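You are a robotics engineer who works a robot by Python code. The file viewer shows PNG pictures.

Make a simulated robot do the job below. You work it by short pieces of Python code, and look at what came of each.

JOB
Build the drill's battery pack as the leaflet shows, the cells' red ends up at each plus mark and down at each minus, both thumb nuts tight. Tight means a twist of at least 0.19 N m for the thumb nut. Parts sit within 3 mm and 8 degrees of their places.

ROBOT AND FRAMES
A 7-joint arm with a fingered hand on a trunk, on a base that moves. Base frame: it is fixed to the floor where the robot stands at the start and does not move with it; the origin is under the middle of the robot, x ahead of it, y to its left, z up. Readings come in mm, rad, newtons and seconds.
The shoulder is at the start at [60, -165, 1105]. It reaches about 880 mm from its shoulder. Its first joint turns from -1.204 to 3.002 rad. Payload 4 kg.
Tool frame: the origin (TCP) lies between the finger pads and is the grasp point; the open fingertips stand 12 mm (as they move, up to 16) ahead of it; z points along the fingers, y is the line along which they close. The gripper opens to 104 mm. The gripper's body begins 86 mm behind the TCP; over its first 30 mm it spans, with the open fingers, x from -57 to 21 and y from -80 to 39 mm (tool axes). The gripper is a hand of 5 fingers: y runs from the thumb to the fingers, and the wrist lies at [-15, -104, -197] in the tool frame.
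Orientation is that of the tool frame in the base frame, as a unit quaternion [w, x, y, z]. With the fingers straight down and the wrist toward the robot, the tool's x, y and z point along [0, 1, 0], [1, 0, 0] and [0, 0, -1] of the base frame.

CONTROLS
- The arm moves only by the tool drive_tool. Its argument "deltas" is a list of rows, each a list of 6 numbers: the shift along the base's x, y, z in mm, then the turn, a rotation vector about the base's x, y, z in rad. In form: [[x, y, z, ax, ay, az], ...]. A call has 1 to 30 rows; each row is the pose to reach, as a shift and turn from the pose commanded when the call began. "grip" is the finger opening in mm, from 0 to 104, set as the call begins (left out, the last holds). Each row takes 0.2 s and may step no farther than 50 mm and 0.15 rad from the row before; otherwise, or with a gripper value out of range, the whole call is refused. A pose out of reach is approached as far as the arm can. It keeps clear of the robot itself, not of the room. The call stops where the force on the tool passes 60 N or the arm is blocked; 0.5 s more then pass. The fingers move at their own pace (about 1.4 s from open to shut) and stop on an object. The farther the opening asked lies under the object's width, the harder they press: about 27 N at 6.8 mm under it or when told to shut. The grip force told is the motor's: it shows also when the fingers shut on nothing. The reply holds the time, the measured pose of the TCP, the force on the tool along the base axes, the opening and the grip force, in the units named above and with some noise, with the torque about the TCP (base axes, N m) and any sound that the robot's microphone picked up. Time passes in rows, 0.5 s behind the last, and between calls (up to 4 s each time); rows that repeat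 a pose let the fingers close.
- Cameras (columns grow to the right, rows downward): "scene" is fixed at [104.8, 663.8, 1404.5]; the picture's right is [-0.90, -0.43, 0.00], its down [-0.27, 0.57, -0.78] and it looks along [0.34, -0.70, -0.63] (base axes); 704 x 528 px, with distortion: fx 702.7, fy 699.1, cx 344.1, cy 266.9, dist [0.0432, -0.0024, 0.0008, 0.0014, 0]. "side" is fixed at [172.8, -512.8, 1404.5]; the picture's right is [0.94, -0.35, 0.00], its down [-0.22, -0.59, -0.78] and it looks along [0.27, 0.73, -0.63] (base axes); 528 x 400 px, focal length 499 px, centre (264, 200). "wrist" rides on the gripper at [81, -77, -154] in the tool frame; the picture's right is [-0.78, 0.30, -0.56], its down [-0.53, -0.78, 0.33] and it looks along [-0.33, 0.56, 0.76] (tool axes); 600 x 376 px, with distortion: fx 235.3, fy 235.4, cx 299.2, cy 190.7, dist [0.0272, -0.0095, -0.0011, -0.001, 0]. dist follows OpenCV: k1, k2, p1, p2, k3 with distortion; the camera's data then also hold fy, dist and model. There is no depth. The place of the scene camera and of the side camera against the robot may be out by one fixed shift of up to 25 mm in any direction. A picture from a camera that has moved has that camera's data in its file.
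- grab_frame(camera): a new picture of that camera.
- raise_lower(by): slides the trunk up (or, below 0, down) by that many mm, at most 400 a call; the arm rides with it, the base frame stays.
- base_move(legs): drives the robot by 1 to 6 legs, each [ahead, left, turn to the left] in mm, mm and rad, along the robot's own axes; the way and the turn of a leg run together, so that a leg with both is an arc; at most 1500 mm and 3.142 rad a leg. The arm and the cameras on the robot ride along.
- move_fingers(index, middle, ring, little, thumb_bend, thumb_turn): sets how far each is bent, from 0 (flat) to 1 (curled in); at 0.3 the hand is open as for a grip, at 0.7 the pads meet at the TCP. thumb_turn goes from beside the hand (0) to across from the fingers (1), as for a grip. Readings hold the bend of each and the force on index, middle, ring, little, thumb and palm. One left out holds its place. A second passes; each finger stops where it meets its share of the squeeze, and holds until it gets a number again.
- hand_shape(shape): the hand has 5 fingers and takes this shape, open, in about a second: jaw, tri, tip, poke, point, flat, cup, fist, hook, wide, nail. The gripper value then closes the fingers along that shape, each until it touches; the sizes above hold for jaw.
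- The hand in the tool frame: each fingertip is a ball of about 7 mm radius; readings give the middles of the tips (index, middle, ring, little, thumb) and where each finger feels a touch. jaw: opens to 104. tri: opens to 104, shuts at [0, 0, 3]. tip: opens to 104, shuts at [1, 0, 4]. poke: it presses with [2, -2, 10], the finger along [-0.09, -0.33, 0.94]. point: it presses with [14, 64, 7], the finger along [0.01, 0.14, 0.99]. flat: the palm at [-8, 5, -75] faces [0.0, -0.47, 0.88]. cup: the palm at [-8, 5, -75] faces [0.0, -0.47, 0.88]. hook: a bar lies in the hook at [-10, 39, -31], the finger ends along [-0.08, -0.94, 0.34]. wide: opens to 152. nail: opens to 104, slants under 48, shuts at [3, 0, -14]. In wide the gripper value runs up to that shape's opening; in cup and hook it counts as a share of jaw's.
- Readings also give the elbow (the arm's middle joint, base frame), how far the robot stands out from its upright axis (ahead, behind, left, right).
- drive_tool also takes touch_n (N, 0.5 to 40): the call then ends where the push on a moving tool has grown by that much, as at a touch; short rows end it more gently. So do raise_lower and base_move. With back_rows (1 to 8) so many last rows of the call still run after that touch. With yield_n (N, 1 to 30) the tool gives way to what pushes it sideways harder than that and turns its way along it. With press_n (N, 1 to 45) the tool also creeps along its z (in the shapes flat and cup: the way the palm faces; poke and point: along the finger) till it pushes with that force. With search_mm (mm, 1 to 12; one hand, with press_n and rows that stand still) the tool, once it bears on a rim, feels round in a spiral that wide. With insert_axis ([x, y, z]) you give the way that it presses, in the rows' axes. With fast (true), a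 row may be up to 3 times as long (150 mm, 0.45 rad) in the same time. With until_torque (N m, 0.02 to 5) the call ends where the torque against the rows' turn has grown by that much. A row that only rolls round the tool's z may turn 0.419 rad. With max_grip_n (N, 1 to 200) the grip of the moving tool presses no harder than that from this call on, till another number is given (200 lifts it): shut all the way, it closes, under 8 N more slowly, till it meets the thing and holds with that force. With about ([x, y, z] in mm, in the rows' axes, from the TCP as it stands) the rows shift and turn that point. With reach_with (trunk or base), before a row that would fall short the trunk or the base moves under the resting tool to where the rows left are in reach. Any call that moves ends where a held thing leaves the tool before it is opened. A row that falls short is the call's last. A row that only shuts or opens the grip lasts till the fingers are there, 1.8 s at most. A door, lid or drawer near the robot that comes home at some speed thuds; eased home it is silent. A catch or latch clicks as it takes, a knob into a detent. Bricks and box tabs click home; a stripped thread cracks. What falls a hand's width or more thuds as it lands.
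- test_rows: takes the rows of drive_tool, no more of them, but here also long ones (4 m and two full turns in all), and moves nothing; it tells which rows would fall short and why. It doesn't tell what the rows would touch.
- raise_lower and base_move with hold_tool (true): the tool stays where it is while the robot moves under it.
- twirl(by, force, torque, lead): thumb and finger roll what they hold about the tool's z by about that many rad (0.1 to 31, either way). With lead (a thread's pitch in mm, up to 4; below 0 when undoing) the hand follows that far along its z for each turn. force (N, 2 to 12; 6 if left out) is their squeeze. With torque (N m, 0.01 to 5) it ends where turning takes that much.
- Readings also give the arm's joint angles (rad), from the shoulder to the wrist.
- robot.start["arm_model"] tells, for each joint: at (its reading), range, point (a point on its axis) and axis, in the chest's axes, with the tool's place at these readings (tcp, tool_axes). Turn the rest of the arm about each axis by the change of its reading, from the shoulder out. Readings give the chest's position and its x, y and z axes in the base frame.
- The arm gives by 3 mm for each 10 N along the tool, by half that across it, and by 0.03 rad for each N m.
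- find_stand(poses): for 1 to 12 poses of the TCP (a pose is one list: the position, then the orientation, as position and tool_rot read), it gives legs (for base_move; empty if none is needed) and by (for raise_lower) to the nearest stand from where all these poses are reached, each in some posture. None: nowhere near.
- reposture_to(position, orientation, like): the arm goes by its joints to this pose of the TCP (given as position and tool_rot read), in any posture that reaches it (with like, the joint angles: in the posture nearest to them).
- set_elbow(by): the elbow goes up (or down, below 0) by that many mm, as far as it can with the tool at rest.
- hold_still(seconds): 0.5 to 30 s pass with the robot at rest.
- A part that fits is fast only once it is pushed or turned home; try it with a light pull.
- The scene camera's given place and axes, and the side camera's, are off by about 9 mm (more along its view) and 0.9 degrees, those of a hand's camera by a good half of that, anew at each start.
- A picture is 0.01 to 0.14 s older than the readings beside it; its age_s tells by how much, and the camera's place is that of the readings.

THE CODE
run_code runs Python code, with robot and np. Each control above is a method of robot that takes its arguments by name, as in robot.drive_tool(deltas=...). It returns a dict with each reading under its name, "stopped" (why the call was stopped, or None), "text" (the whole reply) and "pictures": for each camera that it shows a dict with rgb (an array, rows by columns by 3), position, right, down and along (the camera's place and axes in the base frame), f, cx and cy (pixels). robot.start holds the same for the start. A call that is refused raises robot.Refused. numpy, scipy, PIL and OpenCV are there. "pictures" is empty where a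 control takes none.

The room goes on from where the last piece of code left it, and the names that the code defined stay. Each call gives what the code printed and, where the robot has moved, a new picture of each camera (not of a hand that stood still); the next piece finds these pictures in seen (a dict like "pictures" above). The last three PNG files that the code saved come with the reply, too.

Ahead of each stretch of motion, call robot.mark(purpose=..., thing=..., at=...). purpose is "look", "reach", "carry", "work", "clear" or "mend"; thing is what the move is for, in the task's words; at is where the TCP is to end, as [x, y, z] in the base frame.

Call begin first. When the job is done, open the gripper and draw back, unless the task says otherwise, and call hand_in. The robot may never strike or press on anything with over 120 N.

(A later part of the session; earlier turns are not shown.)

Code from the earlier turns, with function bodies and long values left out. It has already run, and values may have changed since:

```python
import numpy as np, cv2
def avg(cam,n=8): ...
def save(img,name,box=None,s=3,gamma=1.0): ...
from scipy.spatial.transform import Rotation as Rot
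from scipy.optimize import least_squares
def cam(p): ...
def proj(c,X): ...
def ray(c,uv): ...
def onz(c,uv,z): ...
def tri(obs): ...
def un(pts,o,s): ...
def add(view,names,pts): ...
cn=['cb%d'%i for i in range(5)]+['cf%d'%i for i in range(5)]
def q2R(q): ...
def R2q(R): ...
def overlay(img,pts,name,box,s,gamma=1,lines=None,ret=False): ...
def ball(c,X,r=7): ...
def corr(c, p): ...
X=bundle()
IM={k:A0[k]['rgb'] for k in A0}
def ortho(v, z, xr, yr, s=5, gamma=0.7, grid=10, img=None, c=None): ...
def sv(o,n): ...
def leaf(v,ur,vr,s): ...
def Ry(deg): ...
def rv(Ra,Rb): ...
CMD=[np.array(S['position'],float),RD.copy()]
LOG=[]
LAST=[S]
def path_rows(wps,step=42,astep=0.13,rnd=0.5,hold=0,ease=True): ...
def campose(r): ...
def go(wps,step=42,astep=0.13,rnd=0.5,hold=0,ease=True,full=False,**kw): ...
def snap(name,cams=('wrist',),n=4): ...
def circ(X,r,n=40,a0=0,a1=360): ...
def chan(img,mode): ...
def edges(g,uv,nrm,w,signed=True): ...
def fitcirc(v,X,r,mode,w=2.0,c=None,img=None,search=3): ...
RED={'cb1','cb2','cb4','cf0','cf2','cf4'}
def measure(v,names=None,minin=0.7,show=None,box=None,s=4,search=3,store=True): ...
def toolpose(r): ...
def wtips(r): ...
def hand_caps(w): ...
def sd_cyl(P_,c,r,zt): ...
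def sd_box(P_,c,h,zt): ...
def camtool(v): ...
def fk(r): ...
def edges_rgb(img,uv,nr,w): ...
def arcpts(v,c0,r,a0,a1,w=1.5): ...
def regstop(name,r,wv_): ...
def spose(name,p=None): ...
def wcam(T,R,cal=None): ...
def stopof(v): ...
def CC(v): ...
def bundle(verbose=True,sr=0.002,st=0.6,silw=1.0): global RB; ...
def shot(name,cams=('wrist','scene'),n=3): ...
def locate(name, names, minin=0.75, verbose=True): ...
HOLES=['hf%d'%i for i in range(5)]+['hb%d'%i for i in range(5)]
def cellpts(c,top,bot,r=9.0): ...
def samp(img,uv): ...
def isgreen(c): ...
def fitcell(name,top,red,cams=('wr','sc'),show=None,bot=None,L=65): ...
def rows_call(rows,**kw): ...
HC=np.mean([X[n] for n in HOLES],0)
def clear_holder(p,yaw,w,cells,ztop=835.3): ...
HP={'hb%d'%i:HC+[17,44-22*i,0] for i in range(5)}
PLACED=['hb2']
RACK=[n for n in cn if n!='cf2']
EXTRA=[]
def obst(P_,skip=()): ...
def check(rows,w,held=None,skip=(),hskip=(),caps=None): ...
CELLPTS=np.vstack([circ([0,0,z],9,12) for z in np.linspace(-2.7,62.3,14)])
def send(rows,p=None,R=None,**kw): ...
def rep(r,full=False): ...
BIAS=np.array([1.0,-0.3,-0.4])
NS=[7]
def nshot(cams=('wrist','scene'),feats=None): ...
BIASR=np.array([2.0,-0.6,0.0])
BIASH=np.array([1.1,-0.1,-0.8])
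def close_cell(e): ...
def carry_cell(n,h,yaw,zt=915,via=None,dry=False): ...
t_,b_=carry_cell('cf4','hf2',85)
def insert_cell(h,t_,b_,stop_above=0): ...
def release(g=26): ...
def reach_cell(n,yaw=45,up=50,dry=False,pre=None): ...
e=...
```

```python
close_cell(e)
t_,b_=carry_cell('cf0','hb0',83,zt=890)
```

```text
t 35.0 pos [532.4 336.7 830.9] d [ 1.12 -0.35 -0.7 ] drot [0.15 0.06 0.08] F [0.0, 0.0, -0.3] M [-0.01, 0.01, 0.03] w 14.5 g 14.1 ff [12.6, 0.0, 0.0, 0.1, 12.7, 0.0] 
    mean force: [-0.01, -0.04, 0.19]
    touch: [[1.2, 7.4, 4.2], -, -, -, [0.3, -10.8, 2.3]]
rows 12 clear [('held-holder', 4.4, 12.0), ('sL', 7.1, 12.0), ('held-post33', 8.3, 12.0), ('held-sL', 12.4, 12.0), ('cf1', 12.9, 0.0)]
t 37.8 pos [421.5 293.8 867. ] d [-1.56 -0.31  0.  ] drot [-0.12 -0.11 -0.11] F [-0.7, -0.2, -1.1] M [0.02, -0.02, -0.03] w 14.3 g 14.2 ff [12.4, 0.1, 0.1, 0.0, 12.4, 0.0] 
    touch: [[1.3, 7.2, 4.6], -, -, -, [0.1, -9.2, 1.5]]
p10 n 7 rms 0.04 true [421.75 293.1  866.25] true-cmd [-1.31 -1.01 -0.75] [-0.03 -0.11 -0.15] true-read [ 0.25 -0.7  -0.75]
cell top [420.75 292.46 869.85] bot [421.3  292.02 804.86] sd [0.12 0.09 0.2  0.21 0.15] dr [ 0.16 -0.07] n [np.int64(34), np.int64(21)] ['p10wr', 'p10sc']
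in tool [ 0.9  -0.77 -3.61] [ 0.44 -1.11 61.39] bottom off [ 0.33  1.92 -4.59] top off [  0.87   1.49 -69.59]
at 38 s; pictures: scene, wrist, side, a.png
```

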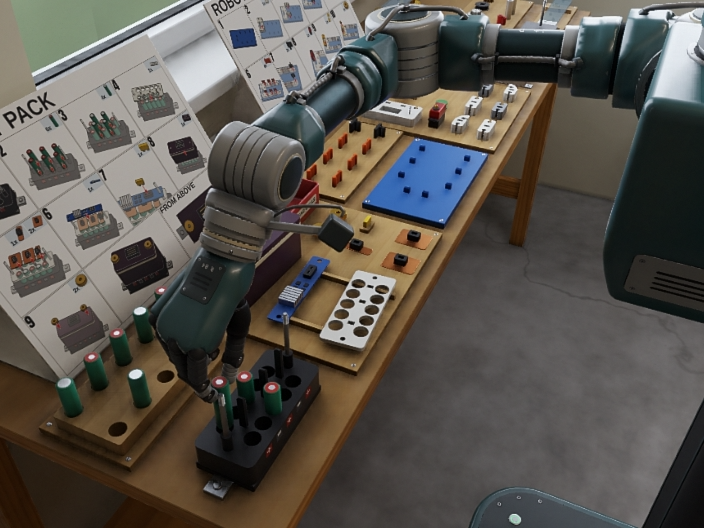

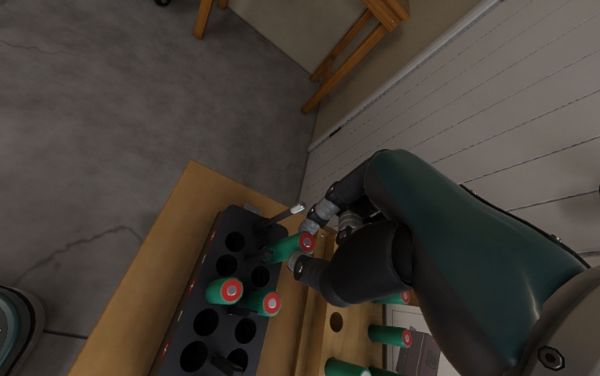

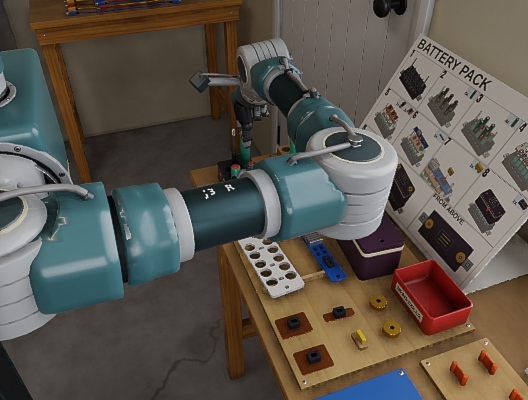

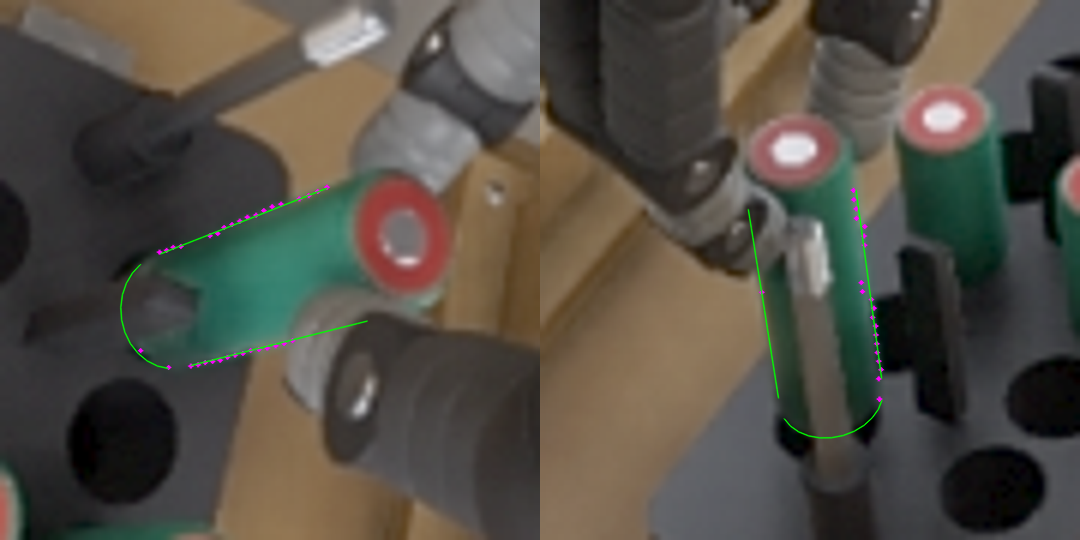

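```python
if insert_cell('hb0',t_,b_):
    release(); e=reach_cell('cb4')
```

```text
rows 11 clear [('post33', 4.5, 7.2), ('hb2', 5.8, 11.0), ('sL', 7.1, 0.0), ('holder', 17.5, 11.0), ('hf2', 19.3, 11.0)]
t 40.9 pos [422.8 295.6 831.2] d [-1.13 -0.    0.6 ] drot [ 0.11 -0.12 -0.11] F [0.0, -0.8, 1.3] M [-0.01, 0.01, 0.03] w 14.3 g 13.9 ff [12.8, 0.0, 0.0, 0.0, 13.7, 0.0] STOP
    touch: [[1.2, 6.9, 3.3], -, -, -, [0.4, -10.0, 1.8]]
    stopped in row 11: the force on the tool changed by as much as was asked; the commanded pose now lies on the row's line, as far along as the tool got
went 35.799999999999955 of 34.65817754958164
t 42.4 pos [422.7 295.9 830.7] d [-1.23  0.3   0.1 ] drot [ 0.11 -0.12 -0.11] F [0.3, -0.7, 0.3] M [-0.01, 0.03, 0.0] w 26.8 g 0.0 ff [0.0, 0.1, 0.1, 0.0, 0.0, 0.0] 
    mean force: [0.21, -0.21, 0.58]
rows 13 clear [('hb0', 0.3, 0.8), ('cb4', 1.2, 12.2), ('hb2', 3.6, 0.0), ('post33', 5.8, 1.0), ('sL', 8.8, 0.0)]
not run
at 42 s; pictures: scene, wrist, side
```

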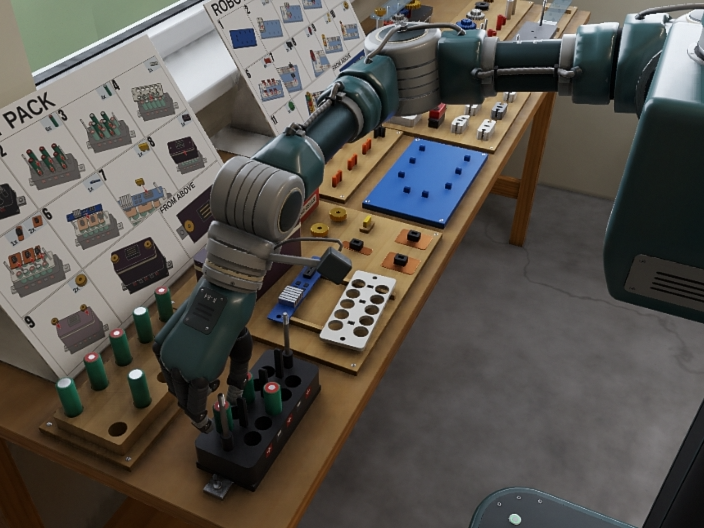

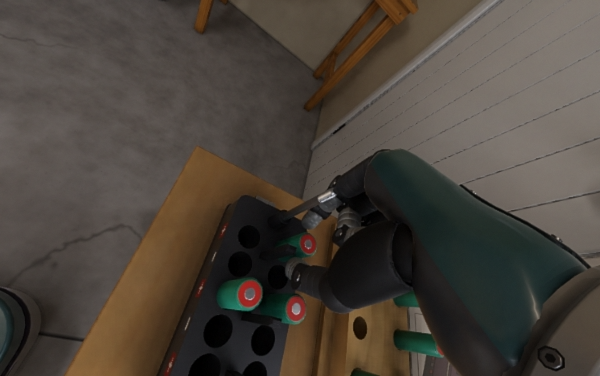

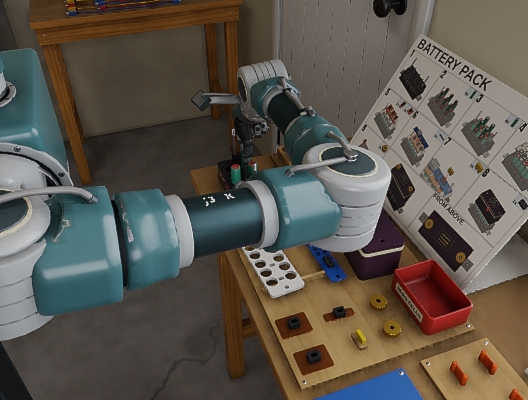

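```python
def reach_cell(n,yaw=45,up=50,dry=False,pre=None):
    c=X[n].copy(); c[2]=831.6; c=c+Ry(yaw)@[-0.4,0,0]+BIASR; p=CMD[0].copy(); y0=CMD[1]
    zt=max(p[2]+25,832+up); dirn=(c-p)[:2]; dirn/=np.linalg.norm(dirn)
    wps=pre or [([p[0],p[1],zt-12],y0,18),([p[0]+25,p[1]+0.2*(c[1]-p[1]),zt+6],y0,30)]
    wps=wps+[([c[0]-18*dirn[0],c[1]-18*dirn[1],874],Ry(yaw),42),([c[0],c[1],858],Ry(yaw),20),(c,Ry(yaw),13)]
    rows,_,_=path_rows(wps)
    cl=check(rows,26,skip=(n,PLACED[-1])); cl2=check(rows,26)
    if dry or cl<1.0 or cl2<-1: print('not run'); return
    robot.mark(purpose='reach',thing='next cell with the red end '+('up' if n in RED else 'down'),at=[float(v) for v in c])
    r=send(rows); assert not r['stopped']
    s_,T,R=nshot(); e=(X[n]-T)@R; print('cell in tool',e); return e
e=reach_cell('cb4')
if abs(e[0]-0.4)<2.5 and abs(e[1])<2.5:
    close_cell(e)
    t_,b_=carry_cell('cb4','hb4',88,zt=915)
```

```text
rows 13 clear [('hb2', 3.6, 0.0), ('post33', 5.8, 1.0), ('sL', 8.8, 0.0), ('cb3', 11.2, 13.0), ('post-11', 16.7, 0.0)]
rows 13 clear [('hb0', 0.3, 0.8), ('cb4', 1.2, 12.2), ('hb2', 3.6, 0.0), ('post33', 5.8, 1.0), ('sL', 8.8, 0.0)]
t 46.1 pos [591.9 170.6 831.3] d [ 0.2   1.11 -0.3 ] drot [0.09 0.21 0.08] F [0.0, -0.2, 0.1] M [0.03, -0.02, -0.02] w 27.1 g 0.0 ff [0.0, 0.1, 0.0, 0.0, 0.0, 0.0] 
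p11 n 7 rms 0.11 true [589.56 170.57 832.1 ] true-cmd [-2.14  1.08  0.5 ] [ 0.06  0.32 -0.01] true-read [-2.34 -0.03  0.8 ]
cell in tool [-0.03 -0.24 -2.14]
t 47.6 pos [591.7 170.5 831.1] d [-0.    1.01 -0.5 ] drot [0.09 0.21 0.08] F [0.3, -0.4, 0.2] M [-0.01, 0.02, 0.01] w 13.3 g 13.6 ff [13.1, 0.0, 0.1, 0.0, 13.1, 0.0] 
    mean force: [0.25, 0.03, 0.19]
    touch: [[0.6, 6.7, 3.8], -, -, -, [-0.1, -11.0, 1.8]]
rows 15 clear [('sR', 4.0, 15.0), ('held-holder', 4.4, 15.0), ('held-post-44', 5.4, 13.8), ('cb3', 11.3, 0.0), ('held-sR', 12.7, 13.6)]
t 51.1 pos [421.8 206.  868. ] d [-1.23 -0.14  1.  ] drot [-0.   -0.11 -0.06] F [0.4, 0.3, -0.6] M [0.04, 0.01, 0.01] w 13.2 g 13.6 ff [12.7, 0.1, 0.1, 0.0, 12.7, 0.0] 
    touch: [[0.9, 6.9, 3.9], -, -, -, [-0.2, -10.7, 1.6]]
p12 n 4 rms 0.05 true [421.4  206.31 867.65] true-cmd [-1.63  0.17  0.65] [ 0.07 -0.08 -0.05] true-read [-0.4   0.31 -0.35]
cell top [421.21 205.46 870.74] bot [420.53 205.92 805.75] sd [0.16 0.13 0.24 0.32 0.36] dr [-0.39  0.08] n [np.int64(19), np.int64(21)] ['p12wr', 'p12sc']
in tool [ 0.16 -0.85 -3.1 ] [ 0.95 -0.5  61.9 ] bottom off [ 1.1   0.03 -5.48] top off [  0.42   0.49 -70.48]
at 51 s; pictures: scene, wrist, side, a.png
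```

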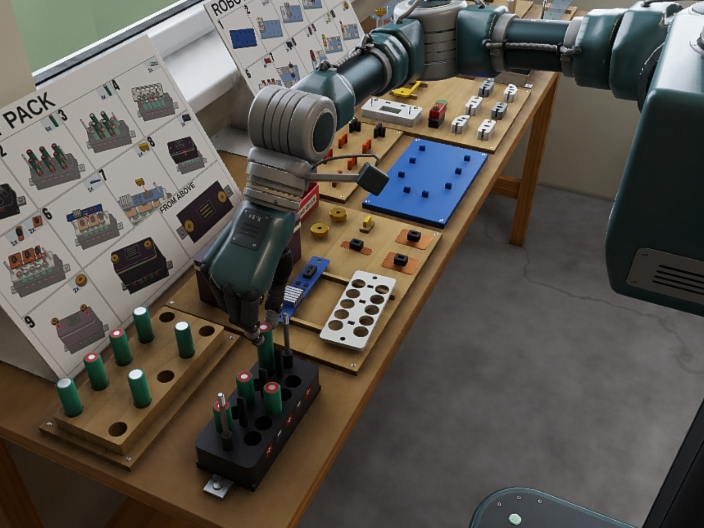

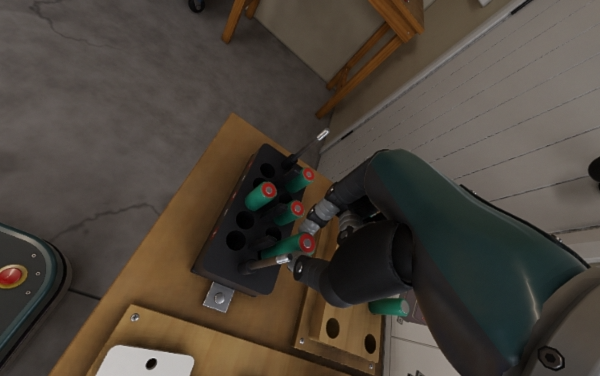

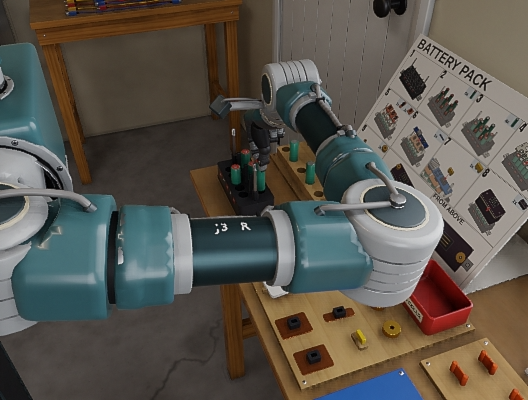

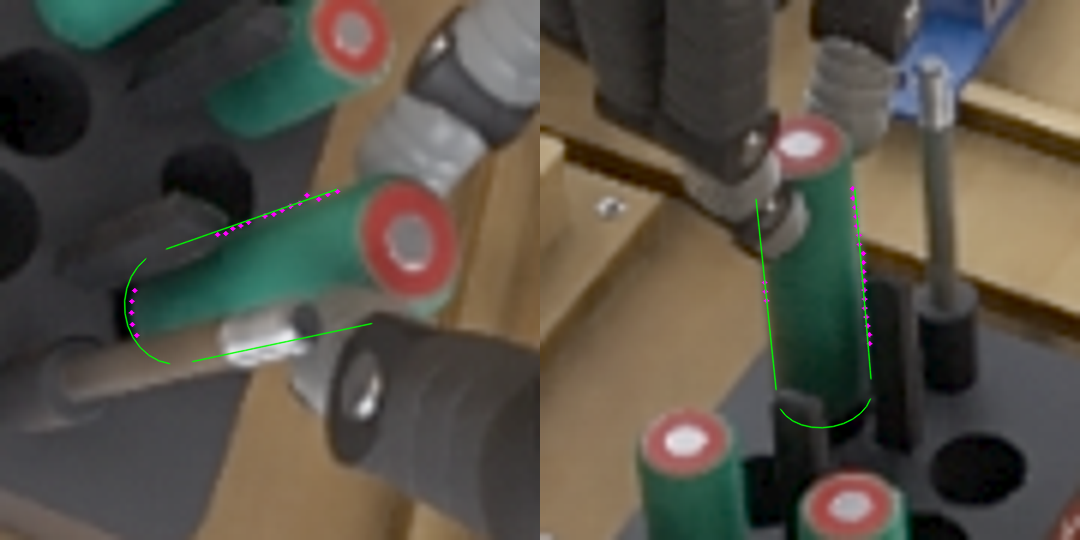

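```python
import inspect
def fitcell(name,top,red,cams=('wr','sc'),show=None,bot=None,L=65):
    vs=[name+k for k in cams]; top=np.array(top,float); bot=top-[0,0,L] if bot is None else bot
    fe=(7.2,'RG') if red else (6.9,'R')
    tops={v:fitcirc(v,top,*fe) for v in vs}; tops={v:f['uv'] for v,f in tops.items() if f and f['inl']>0.65 and abs(f['dr'])<0.9}
    dr0=np.array([0.25 if k=='wr' else 0.15 for k in cams])
    x=np.r_[top,bot[:2],dr0]; x00=x.copy()
    def tb(x):
        t=x[:3]; h=x[3:5]-t[:2]; return t,np.r_[x[3:5],t[2]-np.sqrt(L*L-h@h)]
    for w in(3,1.8,1.2):
        obs={}
        for j,v in enumerate(vs):
            c=CC(v); uv,nr=cellpts(c,*tb(x)); uv=uv+x[5+j]*nr; off,st=edges_rgb(IM[v],uv,nr,w); e=uv+off[:,None]*nr
            ok=(st>5)&isgreen(samp(IM[v],e-1.5*nr))&~isgreen(samp(IM[v],e+2.5*nr)*(samp(IM[v],e+2.5*nr)[:,1:2]>45)); obs[v]=(c,e,nr,ok)
        def res(x):
            r=[(x[:3]-x00[:3])/[2,2,1.],(x[3:5]-x[:2])/1.2,(x[5:]-dr0)/0.08]
            for j,(v,(c,e,nr,ok)) in enumerate(obs.items()):
                uv,_=cellpts(c,*tb(x)); wt=np.r_[np.ones(44),np.full(12,0.5)]
                r.append(((((uv-e)*nr).sum(1)+x[5+j])*wt)[ok]/0.4)
                if v in tops: r.append((proj(c,x[:3])[0]-tops[v])/0.15)
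            return np.concatenate(r)
        s=least_squares(res,x,loss='soft_l1',f_scale=1.5); x=s.x
    sd=np.sqrt(np.diag(np.linalg.inv(s.jac.T@s.jac)))
    t,b=tb(x); print('cell top',t,'bot',b,'sd',sd[:5],'dr',x[5:],'n',[int(o[3].sum()) for o in obs.values()],list(tops))
    if show:
        tl=[]
        for v,(c,e,nr,ok) in obs.items():
            m_=proj(c,(t+b)/2)[0].astype(int); uv,_=cellpts(c,t,b)
            tl.append(overlay(IM[v],e[ok],None,(m_[0]-45,m_[1]-45,m_[0]+45,m_[1]+45),6,0.6,[uv[:22],uv[22:44],uv[44:]],ret=True))
        sv(np.hstack(tl),show)
    return t,b
t_,b_=fitcell('p12',t_,True); print(HP['hb4']-b_)
def celltop(h,red,v):
    f=fitcirc(v,HP[h]+[0,0,35],*((7.2,'RG') if red else (6.9,'R')))
    if not f: return None
    d=ray(CC(v),f['uv'])[0]; c=CC(v)['t']; k=((HP[h]-c)[:2]@d[:2])/(d[:2]@d[:2]); return round(c[2]+k*d[2],1),f['inl']
if insert_cell('hb4',t_,b_,stop_above=9):
    release(); e=reach_cell('cb2')
    v='p%dsc'%(NS[0]-1); print([(h,celltop(h,int(h[2])%2==0,v)) for h in PLACED])
```

```text
cell top [421.2  205.47 870.58] bot [422.66 202.69 805.65] sd [0.13 0.12 0.22 0.17 0.22] dr [0.27 0.12] n [22, 22] ['p12wr', 'p12sc']
[-1.04  3.26 -5.38]
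rows 7 clear [('sR', 1.3, 1.6), ('post-11', 5.5, 7.0), ('hb2', 8.2, 7.0), ('post-44', 10.0, 5.0), ('hf2', 22.6, 7.0)]
t 52.5 pos [421.9 209.9 862.7] d [-0.1   0.5   0.58] drot [-0.   -0.11 -0.06] F [0.4, -0.1, 0.4] M [0.0, 0.01, -0.01] w 13.2 g 14.2 ff [13.1, 0.1, 0.0, 0.0, 13.3, 0.0] STOP
    touch: [[0.4, 6.2, 3.9], -, -, -, [0.2, -9.8, 2.5]]
    stopped in row 5: the force on the tool changed by as much as was asked; the commanded pose now lies on the row's line, as far along as the tool got
went 5.2999999999999545 of 26.45088404809917
at 53 s; pictures: scene, wrist, side
```

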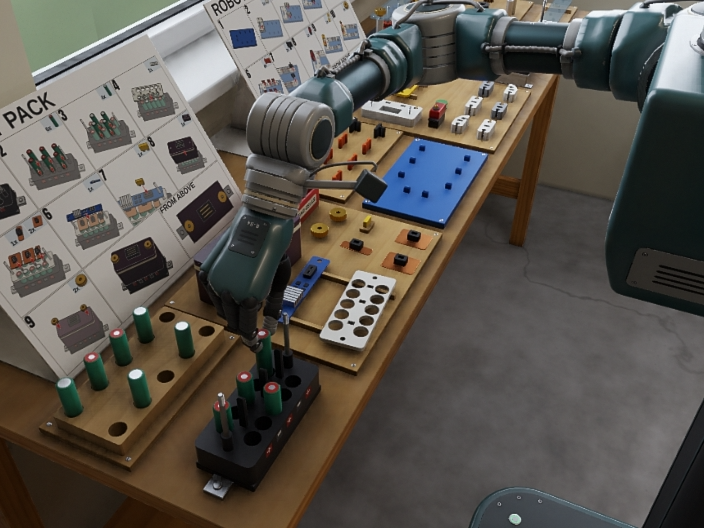

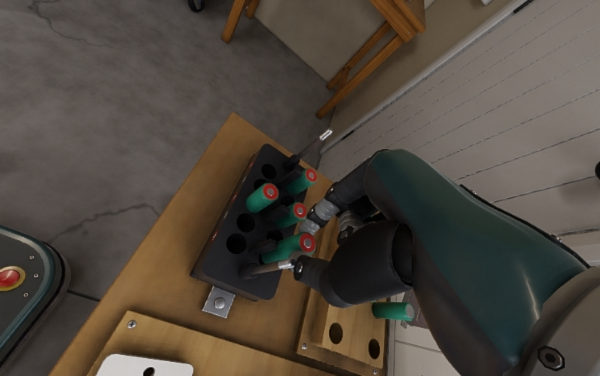

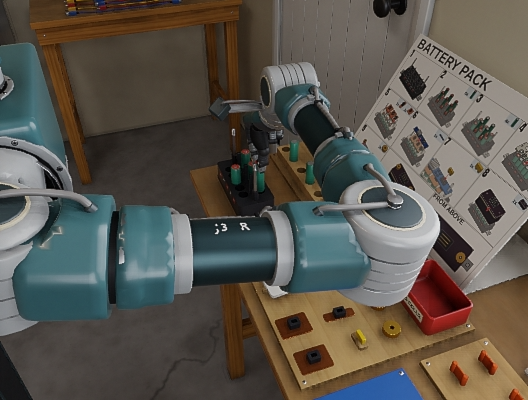

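```python
s_,T,R=nshot(('wrist','scene','side'))
top=T+R@[0.16,-0.85,-3.1]; bot=T+R@[0.3,-0.9,61.9]; print(top,bot,HP['hb4']-bot)
tl=[]
for k,hw,sc in(('wr',45,6),('sc',45,6),('si',30,9)):
    v=s_+k; c=CC(v); m_=proj(c,(top+bot)/2)[0].astype(int); uv,_=cellpts(c,top,bot)
    tl.append(overlay(IM[v],None,None,(m_[0]-hw,m_[1]-hw,m_[0]+hw,m_[1]+hw),sc,0.5,[uv[:22],uv[22:44],uv[44:],proj(c,circ(top,7.2)),proj(c,circ(HP['hb4'],9.3))],ret=True))
sv(np.hstack(tl),'a.png')
```

```text
p13 n 4 rms 0.04 true [421.14 210.57 861.96] true-cmd [-0.86  1.17 -0.16] [ 0.06 -0.05 -0.04] true-read [-0.76  0.67 -0.74]
[420.95 209.72 865.06] [420.86 209.74 800.06] [ 0.77 -3.79  0.21]
at 53 s; pictures: a.png
```

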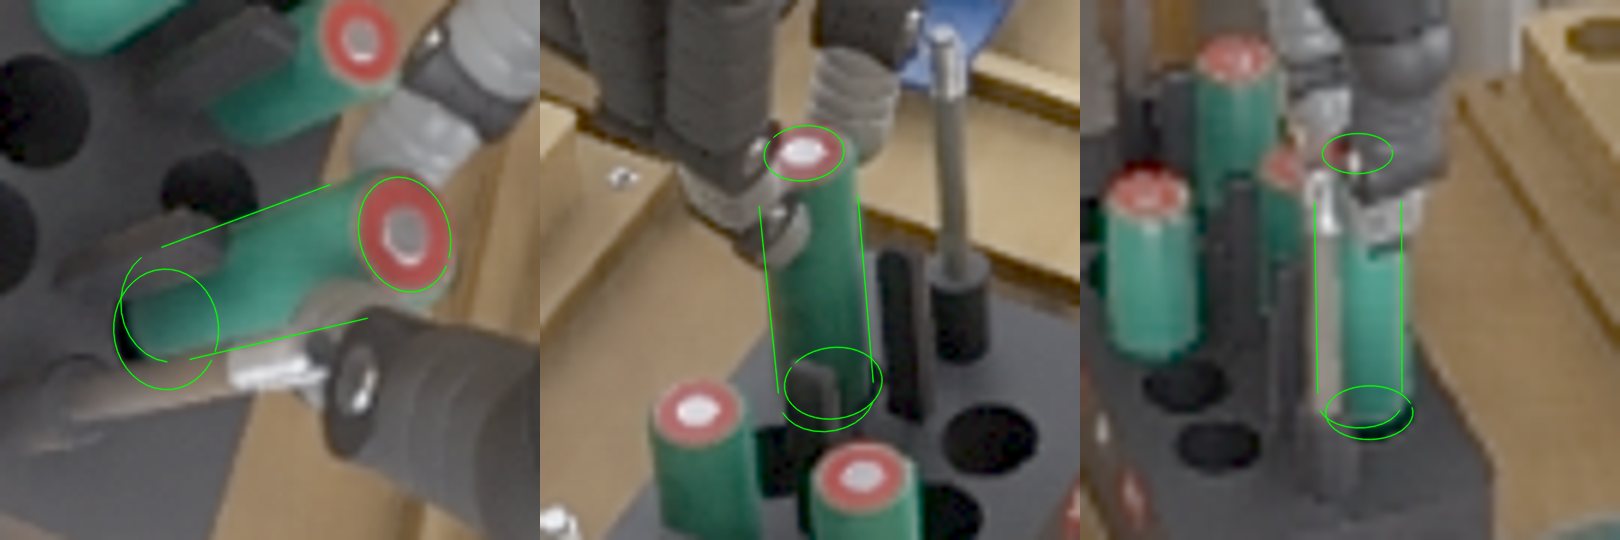

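```python
robot.mark(purpose='mend',thing='fourth cell, off the rim and into its hole',at=[421.8,206.8,841.0])
o=[0.7,-3.4]
rows=np.array([[0,0,2,0,0,0],[*o,2.5,0,0,0],[*o,0.5,0,0,0]]+[[*o,-z,0,0,0] for z in(3,8,13,18,21)]); check(rows,18)
z0=LAST[0]['position'][2]; r=send(rows,touch_n=4); print(z0-r['position'][2])
if not r['stopped']:
    PLACED.append('hb4'); release(); e=reach_cell('cb2')
    v='p%dsc'%(NS[0]-1); print([(h,celltop(h,int(h[2])%2==0,v)) for h in PLACED])
```

```text
rows 8 clear [('sR', 1.3, 0.0), ('post-11', 5.6, 8.0), ('hb2', 9.3, 8.0), ('post-44', 11.0, 6.6), ('hf2', 22.8, 8.0)]
t 54.6 pos [420.5 206.8 840.4] d [-2.2   0.8  -0.72] drot [-0.   -0.11 -0.06] F [-0.3, -0.1, -0.8] M [0.0, -0.02, 0.01] w 13.2 g 13.8 ff [13.1, 0.0, 0.1, 0.0, 13.1, 0.1] 
    touch: [[0.9, 7.2, 3.6], -, -, -, [0.0, -9.6, 2.1]]
22.300000000000068
t 56.1 pos [420.5 206.5 840.5] d [-2.2   0.5  -0.62] drot [-0.   -0.11 -0.06] F [0.1, -0.4, -0.1] M [0.0, 0.0, 0.0] w 25.5 g 0.0 ff [0.0, 0.0, 0.1, 0.0, 0.0, 0.0] 
    mean force: [0.13, 0.15, -0.31]
rows 13 clear [('post-11', 4.6, 0.0), ('sR', 5.1, 0.2), ('hb2', 6.2, 0.0), ('cb1', 10.9, 13.0), ('cb3', 11.4, 12.6)]
rows 13 clear [('cb2', 1.2, 12.2), ('hb4', 2.4, 0.0), ('post-11', 4.6, 0.0), ('sR', 5.1, 0.2), ('hb2', 6.2, 0.0)]
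t 59.1 pos [591.5 253.9 830.5] d [ 0.33  0.66 -1.1 ] drot [-0.19 -0.17  0.08] F [0.8, -0.6, -0.2] M [-0.04, 0.0, 0.04] w 25.5 g 0.2 ff [0.0, 0.0, 0.0, 0.0, 0.1, 0.1] 
p14 n 5 rms 0.19 true [590.24 255.   830.82] true-cmd [-0.93  1.76 -0.78] [-0.18 -0.2   0.12] true-read [-1.26  1.1   0.32]
cell in tool [ 0.32 -1.58 -3.51]
[('hb2', (np.float64(835.4), np.float64(0.95))), ('hf2', (np.float64(834.7), np.float64(1.0))), ('hb0', (np.float64(835.1), np.float64(0.675))), ('hb4', (np.float64(835.2), np.float64(1.0)))]
at 59 s; pictures: scene, wrist, side
```

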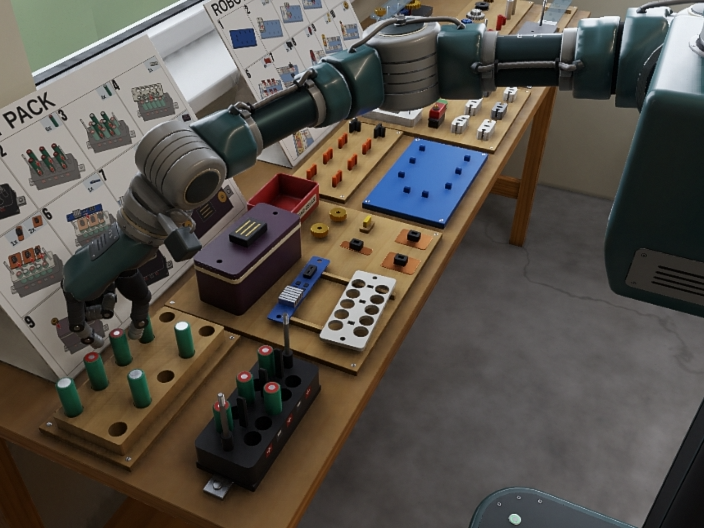

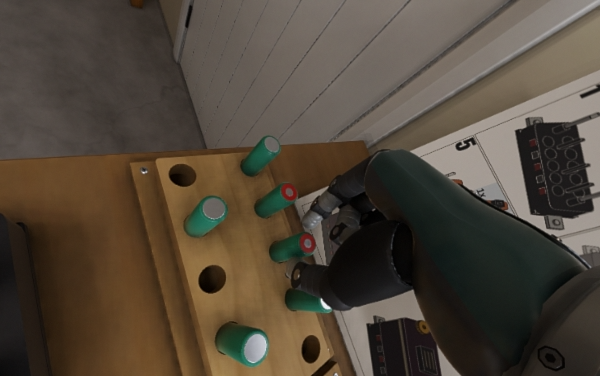

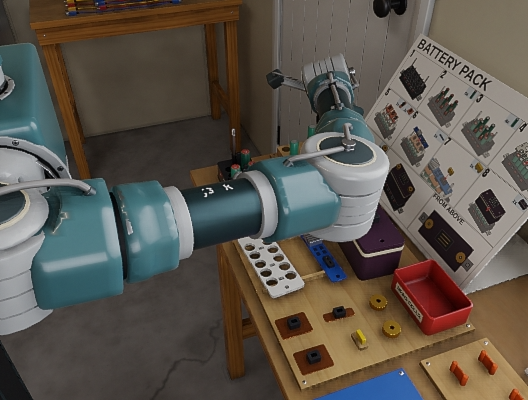

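```python
def fitcell(name,top,red,cams=('wr','sc'),show=None,bot=None,L=65):
    vs=[name+k for k in cams]; top=np.array(top,float)
    fe=(7.2,'RG') if red else (6.9,'R')
    tops={v:fitcirc(v,top,*fe) for v in vs}; tops={v:f['uv'] for v,f in tops.items() if f and f['inl']>0.65 and abs(f['dr'])<0.9}
    s=least_squares(lambda t:np.concatenate([(t-top)/[1,1,1.]]+[(proj(CC(v),t)[0]-u)/0.15 for v,u in tops.items()]),top); top=s.x
    dr0=np.array([0.25 if k=='wr' else 0.15 for k in cams])
    x=np.r_[top,top[:2],dr0]; x00=x.copy()
    def tb(x):
        t=x[:3]; h=x[3:5]-t[:2]; return t,np.r_[x[3:5],t[2]-np.sqrt(L*L-h@h)]
    for w in(1.6,1.2,1.0):
        obs={}
        for j,v in enumerate(vs):
            c=CC(v); uv,nr=cellpts(c,*tb(x)); uv=uv+x[5+j]*nr; off,st=edges_rgb(IM[v],uv,nr,w); e=uv+off[:,None]*nr
            ok=(st>5)&isgreen(samp(IM[v],e-1.5*nr))&~isgreen(samp(IM[v],e+2.5*nr)*(samp(IM[v],e+2.5*nr)[:,1:2]>45)); obs[v]=(c,e,nr,ok)
        def res(x):
            r=[(x[:3]-x00[:3])/0.3,(x[3:5]-x[:2])/0.4,(x[5:]-dr0)/0.08]
            for j,(v,(c,e,nr,ok)) in enumerate(obs.items()):
                uv,_=cellpts(c,*tb(x)); wt=np.r_[np.ones(44),np.full(12,0.5)]
                q=((((uv-e)*nr).sum(1)+x[5+j])*wt)[ok]/0.3; r.append(np.sign(q)*np.sqrt(np.log1p(q*q))*0.8)
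            return np.concatenate(r)
        s=least_squares(res,x); x=s.x
    t,b=tb(x); print('cell top',t,'bot',b,'dr',x[5:],'n',[int(o[3].sum()) for o in obs.values()],list(tops))
    if show:
        tl=[]
        for v,(c,e,nr,ok) in obs.items():
            m_=proj(c,(t+b)/2)[0].astype(int); uv,_=cellpts(c,t,b)
            tl.append(overlay(IM[v],e[ok],None,(m_[0]-45,m_[1]-45,m_[0]+45,m_[1]+45),6,0.6,[uv[:22],uv[22:44],uv[44:],proj(c,circ(t,fe[0]))],ret=True))
        sv(np.hstack(tl),show)
    return t,b
for s_,h in(('p5','hb2'),('p12','hb4')):
    T,R=spose(s_); fitcell(s_,T+R@[0.2,-0.4,-3],True)
def carry_cell(n,h,yaw,zt=915,via=None,dry=False):
    p=CMD[0].copy(); R0_=CMD[1]; t=HP[h].copy(); t[2]=867.8; t=t+BIASH-Ry(yaw)@[0.3,-0.6,0]
    d=(t-p)[:2]; d/=np.linalg.norm(d)
    wps=[(p+[0,0,34],R0_,15),([p[0],p[1],zt-12],R0_,28),([p[0]+22*d[0],p[1]+22*d[1],zt+4],R0_,30)]
    if via is not None: wps+=[(v,Ry(yaw),40) for v in via]
    wps+=[([t[0]-16*d[0],t[1]-16*d[1],zt+4],Ry(yaw),42),([t[0],t[1],zt-4],Ry(yaw),20),(t,Ry(yaw),17)]
    rows,_,_=path_rows(wps)
    if n in RACK: RACK.remove(n)
    cl=check(rows,18,held=CELLPTS,hskip=('rack','table'))
    if dry or cl<1.5: print('not run'); return
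    robot.mark(purpose='carry',thing='cell, red end %s, to its hole in the holder'%('up' if n in RED else 'down'),at=[float(t[0]),float(t[1]),832.0])
    r=send(rows); assert not r['stopped']
    s_,T,R=nshot(); t_,b_=fitcell(s_,T+R@[0.2,-0.4,-3],n in RED,show='a.png')
    print('in tool',(t_-T)@R,(b_-T)@R,'bottom off',HP[h]-b_,'top off',HP[h]-t_); return t_,b_
BIASH=np.array([1.3,0,-0.5])
close_cell(e)
t_,b_=carry_cell('cb2','hf4',92,zt=925)
```

```text
cell top [420.91 249.28 872.13] bot [420.7  248.52 807.14] dr [0.28 0.14] n [34, 32] ['p5wr', 'p5sc']
cell top [421.28 205.32 870.63] bot [421.11 205.16 805.63] dr [0.24 0.14] n [16, 21] ['p12wr', 'p12sc']
t 59.7 pos [589.4 252.8 830.9] d [-0.56  0.88 -0.7 ] drot [-0.04 -0.11  0.08] F [-0.6, -0.7, -0.4] M [0.0, 0.02, -0.02] w 25.5 g 0.0 ff [0.0, 0.0, 0.0, 0.1, 0.0, 0.1] 
t 61.0 pos [589.4 252.6 829.3] d [-0.56  0.68 -2.3 ] drot [-0.04 -0.11  0.08] F [0.6, 0.7, 0.3] M [0.02, -0.04, 0.0] w 12.8 g 14.5 ff [12.6, 0.0, 0.0, 0.1, 12.2, 0.1] 
    mean force: [0.31, 0.43, 0.12]
    touch: [[2.3, 8.7, 4.2], -, -, -, [1.2, -8.9, 3.9]]
rows 17 clear [('held-post-44', 2.3, 14.2), ('sR', 4.0, 15.6), ('held-holder', 4.7, 17.0), ('held-sR', 10.9, 15.6), ('cb1', 11.5, 0.0)]
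t 64.9 pos [389.2 206.8 867.2] d [-0.    0.24 -0.1 ] drot [0.11 0.12 0.06] F [0.2, 0.0, -1.6] M [0.0, 0.0, 0.01] w 13.2 g 14.2 ff [13.3, 0.0, 0.1, 0.0, 13.3, 0.0] 
    touch: [[0.6, 7.3, 4.5], -, -, -, [1.5, -9.9, 2.3]]
p15 n 3 rms 0.21 true [388.66 207.03 866.41] true-cmd [-0.54  0.47 -0.89] [0.04 0.28 0.13] true-read [-0.54  0.23 -0.79]
cell top [388.52 207.58 870.31] bot [388.88 207.25 805.31] dr [0.3  0.15] n [46, 33] ['p15wr']
in tool [ 0.13  0.56 -3.9 ] [-0.52  0.17 61.1 ] bottom off [-1.26 -1.3  -5.05] top off [ -0.9   -1.63 -70.04]
at 65 s; pictures: scene, wrist, side, a.png
```

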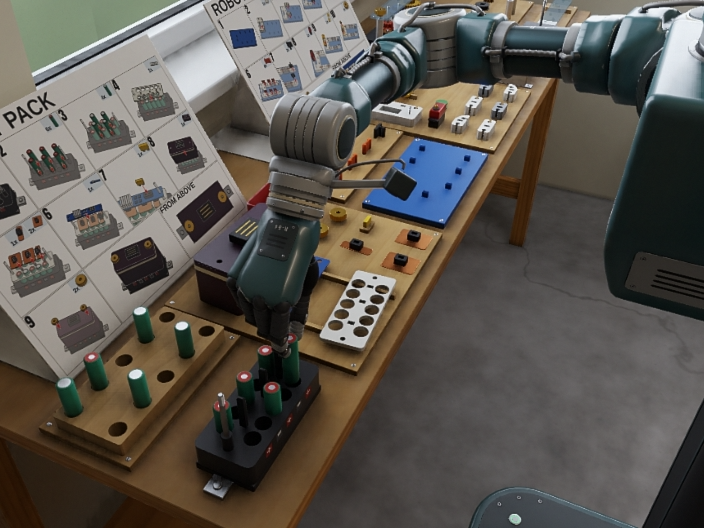

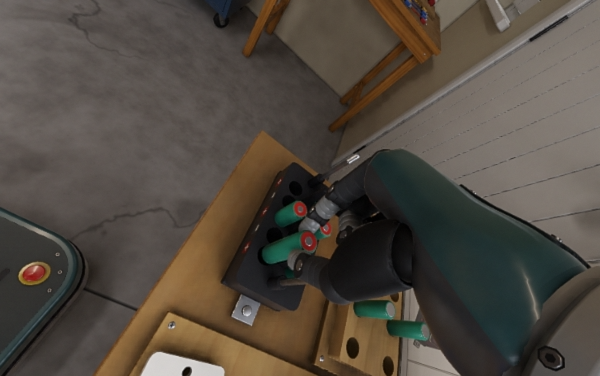

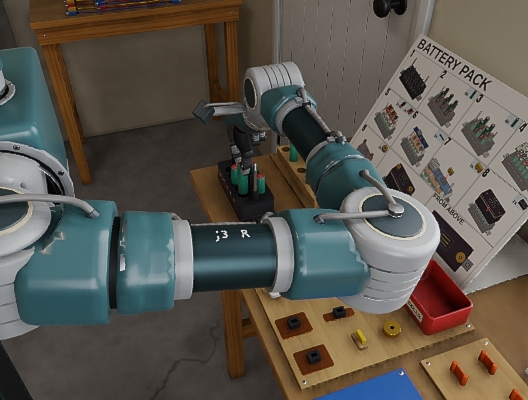

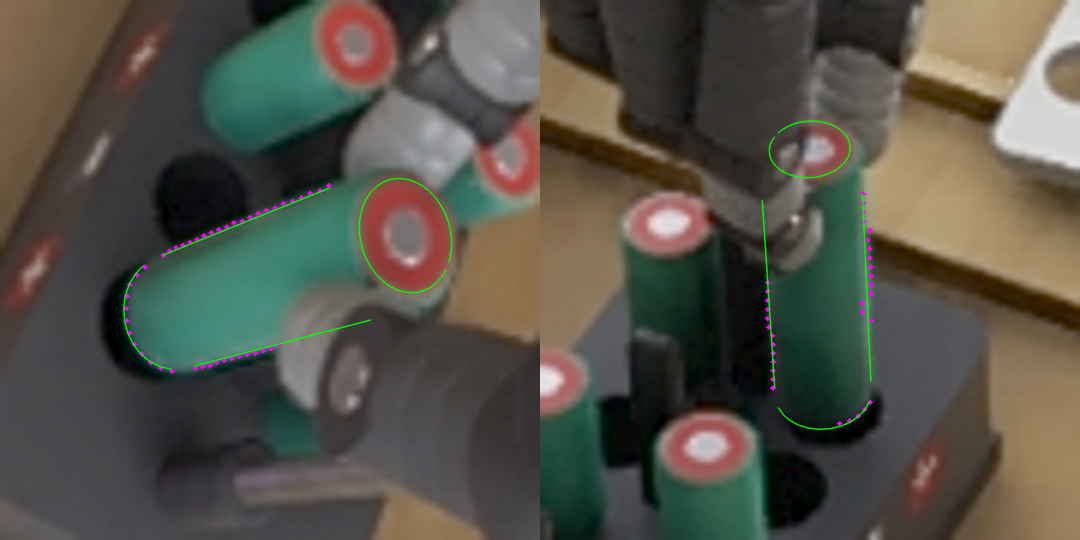

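```python
def insert_cell(h,t_,b_,stop_above=0,gain=1.0):
    ob=(HP[h]-b_)[:2]*gain; ot=(HP[h]-t_)[:2]*gain; D=b_[2]-770.2-stop_above; gap=b_[2]-HP[h][2]
    assert np.linalg.norm(ob-ot)<1.6 and np.linalg.norm(ob)<3
    zs=[2,gap-0.5]+list(np.arange(gap+4,D-4,5))+([D-3,D-0.5,D+1.5,D+3] if stop_above==0 else [D-1.5,D])
    rows=[]
    for z in zs:
        f=np.clip((z-gap-3)/20,0,1); o=ob*(1-f)+ot*f; rows.append([o[0],o[1],-z,0,0,0])
    rows=np.array(rows); cl=check(rows,18); assert cl>0.8
    z0=LAST[0]['position'][2]
    r=send(rows,touch_n=4); went=z0-r['position'][2]
    print('went',went,'of',D); ok=abs(went-D)<2.5 and (stop_above==0 or not r['stopped'])
    if ok: PLACED.append(h)
    return ok
def tops():
    v='p%dsc'%(NS[0]-1); print([(h,*[float(x) for x in (celltop(h,int(h[2])%2==0,v) or [0])]) for h in PLACED])
if insert_cell('hf4',t_,b_,stop_above=5,gain=0.85):
    release(); p=CMD[0].copy()
    e=reach_cell('cb1',yaw=35,pre=[([p[0],p[1],890],CMD[1],18),([p[0]+25,p[1]+12,902],CMD[1],30)]); tops()
```

```text
rows 8 clear [('sR', 4.0, 0.0), ('hf2', 7.2, 8.0), ('post-44', 9.5, 5.4), ('post-11', 10.7, 8.0), ('hb4', 18.4, 7.0)]
t 66.7 pos [386.4 205.8 837.4] d [-2.04  0.63  0.21] drot [0.11 0.12 0.06] F [0.0, 0.4, 0.4] M [0.02, 0.05, -0.02] w 13.2 g 13.9 ff [13.3, 0.1, 0.0, 0.1, 13.4, 0.0] 
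    touch: [[1.5, 7.9, 4.5], -, -, -, [1.1, -9.8, 2.3]]
went 29.800000000000068 of 30.114309446157336
t 68.2 pos [386.4 205.6 837.6] d [-2.04  0.43  0.41] drot [0.11 0.12 0.06] F [0.4, -0.2, -0.6] M [-0.01, 0.0, 0.01] w 24.8 g 0.1 ff [0.1, 0.1, 0.1, 0.0, 0.0, 0.0] 
    mean force: [-0.19, -0.02, -0.18]
rows 16 clear [('sR', -0.9, 3.4), ('hf2', 4.7, 0.0), ('post-11', 9.8, 0.0), ('post-44', 12.8, 1.0), ('cb0', 15.8, 16.0)]
rows 16 clear [('sR', -0.9, 3.4), ('cb1', 0.9, 16.0), ('hf4', 2.2, 0.0), ('hf2', 4.7, 0.0), ('post-11', 9.8, 0.0)]
not run
[('hb2', 835.4, 0.9), ('hf2', 834.7, 1.0), ('hb0', 835.1, 0.725), ('hb4', 835.2, 1.0), ('hf4', 844.2, 0.35)]
at 68 s; pictures: scene, wrist, side
```

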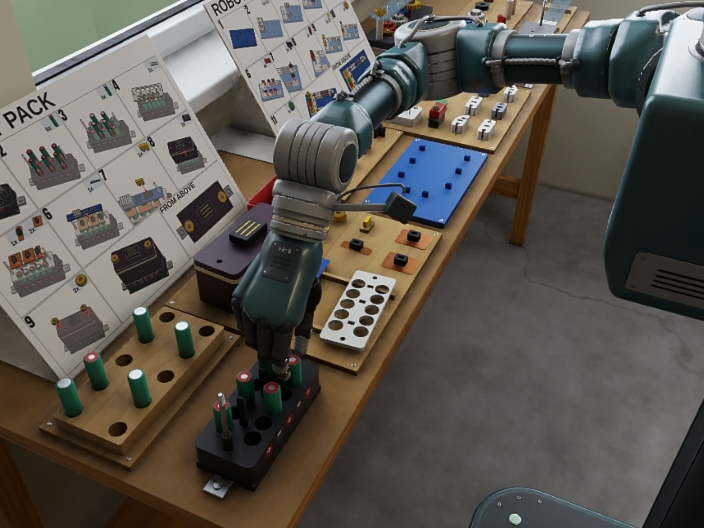

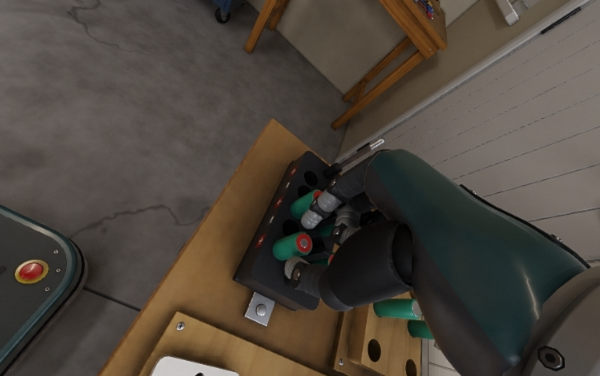

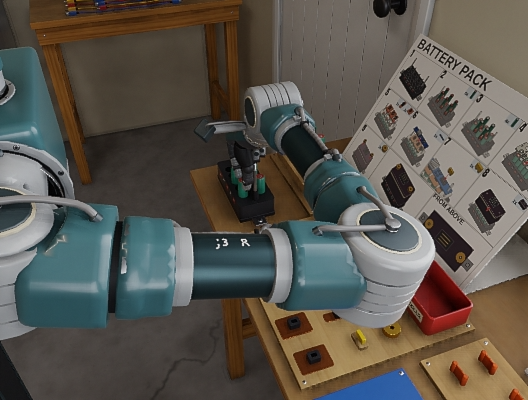

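```python
p=CMD[0].copy()
e=reach_cell('cb1',yaw=35,pre=[([p[0],p[1],902],CMD[1],18),([p[0]+25,p[1]+14,912],CMD[1],30)]); tops()
if e is not None and abs(e[0]-0.4)<2.5 and abs(e[1])<2.5:
    close_cell(e)
    for yw in(10,100):
        r=robot.test_rows(deltas=[list(np.r_[HP['hf0']+[0,0,120]-CMD[0],rv(CMD[1],Ry(yw))]),list(np.r_[HP['hf0']+[0,0,45]-CMD[0],rv(CMD[1],Ry(yw))])]); print(r['text'][:200])
    carry_cell('cb1','hf0',8,zt=928,via=[[450,272,934]],dry=True)
```

```text
rows 17 clear [('sR', 3.4, 3.2), ('hf2', 4.7, 0.0), ('post-11', 9.8, 0.0), ('post-44', 12.8, 1.0), ('cb0', 15.8, 17.0)]
rows 17 clear [('cb1', 0.9, 17.0), ('hf4', 2.2, 0.0), ('sR', 3.4, 3.2), ('hf2', 4.7, 0.0), ('post-11', 9.8, 0.0)]
t 72.8 pos [589.5 296.1 830.5] d [-1.81  0.81 -1.1 ] drot [ 0.05 -0.15  0.23] F [-0.4, 0.7, -0.4] M [0.01, 0.04, 0.0] w 24.9 g 0.0 ff [0.1, 0.0, 0.0, 0.1, 0.1, 0.0] 
p16 n 3 rms 0.14 true [588.75 295.74 830.47] true-cmd [-2.57  0.45 -1.13] [-0.01 -0.1   0.1 ] true-read [-0.75 -0.36 -0.03]
cell in tool [ 0.19  0.55 -3.81]
[('hb2', 835.4, 0.95), ('hf2', 834.6, 1.0), ('hb0', 835.1, 0.7), ('hb4', 835.2, 1.0), ('hf4', 835.3, 1.0)]
t 74.1 pos [589.5 296.2 830.3] d [-1.81  0.91 -1.3 ] drot [ 0.05 -0.15  0.23] F [0.6, -0.3, -0.6] M [0.02, -0.02, -0.02] w 12.5 g 14.5 ff [12.9, 0.1, 0.0, 0.1, 12.6, 0.0] 
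    mean force: [0.1, 0.16, 0.22]
    touch: [[1.4, 7.3, 4.0], -, -, -, [1.3, -10.4, 3.4]]
every row is in reach
fingertips at the last pose, as now bent (base frame): [[398.0, 299.0, 840.0], [384.0, 285.0, 897.0], [384.0, 268.0, 905.0], [385.0, 257.0, 910.0], [371.0, 292.0, 841.0]]
every row is in reach
fingertips at the last pose, as now bent (base frame): [[381.0, 305.0, 840.0], [396.0, 292.0, 897.0], [412.0, 292.0, 905.0], [423.0, 293.0, 910.0], [389.0, 279.0, 841.0]]
rows 16 clear [('sL', 4.0, 16.0), ('held-holder', 4.7, 16.0), ('held-post33', 5.7, 13.2), ('held-sL', 10.4, 11.6), ('held-hb0', 14.1, 13.6)]
not run
at 74 s; pictures: scene, wrist, side
```

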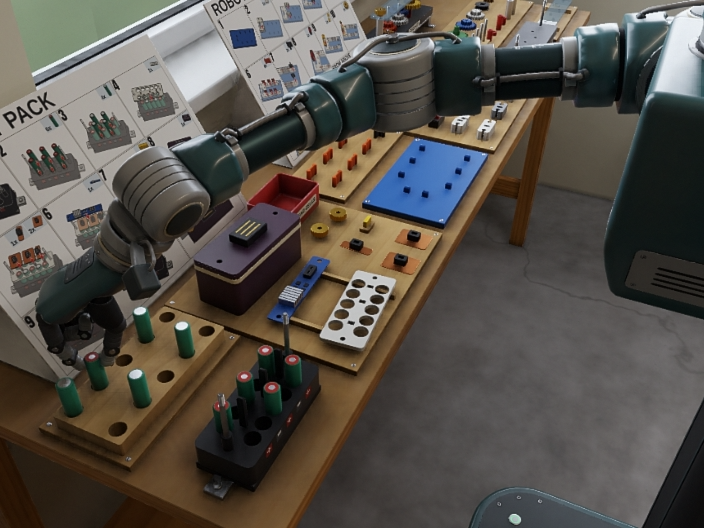

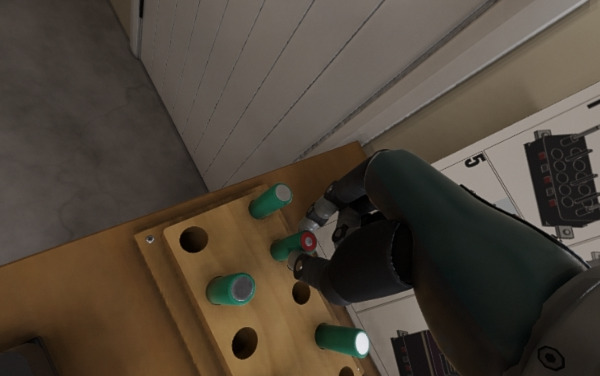

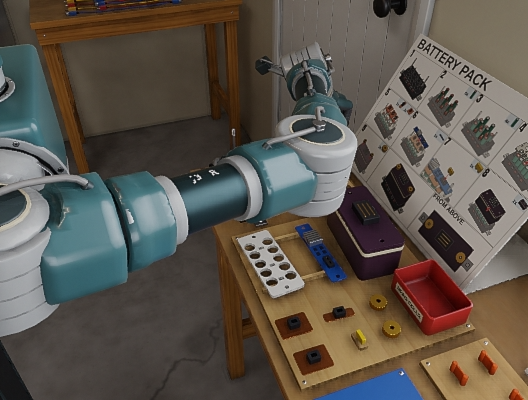

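```python
t_,b_=carry_cell('cb1','hf0',3,zt=928,via=[[450,280,934]])
```

```text
rows 16 clear [('held-holder', 4.7, 16.0), ('held-post33', 5.5, 13.2), ('sL', 6.1, 16.0), ('held-sL', 10.0, 11.6), ('held-hb0', 14.1, 16.0)]
t 77.9 pos [388.9 294.1 866.7] d [-0.64  0.42 -0.6 ] drot [-0.16 -0.    0.24] F [0.6, -0.4, -0.7] M [0.02, 0.04, 0.01] w 12.3 g 14.4 ff [13.3, 0.0, 0.0, 0.1, 13.4, 0.0] 
    touch: [[2.7, 9.7, 3.8], -, -, -, [3.4, -9.0, 3.5]]
p17 n 2 rms 0.08 true [386.92 294.33 866.3 ] true-cmd [-2.62  0.65 -1.  ] [-0.22  0.03  0.26] true-read [-1.98  0.23 -0.4 ]
cell top [387.93 295.74 868.93] bot [386.99 295.74 803.93] dr [0.32 0.25] n [38, 41] ['p17wr', 'p17sc']
in tool [ 1.34  1.08 -2.63] [ 1.64  0.2  62.36] bottom off [ 0.63 -1.79 -3.66] top off [ -0.3   -1.79 -68.66]
at 78 s; pictures: scene, wrist, side, a.png
```

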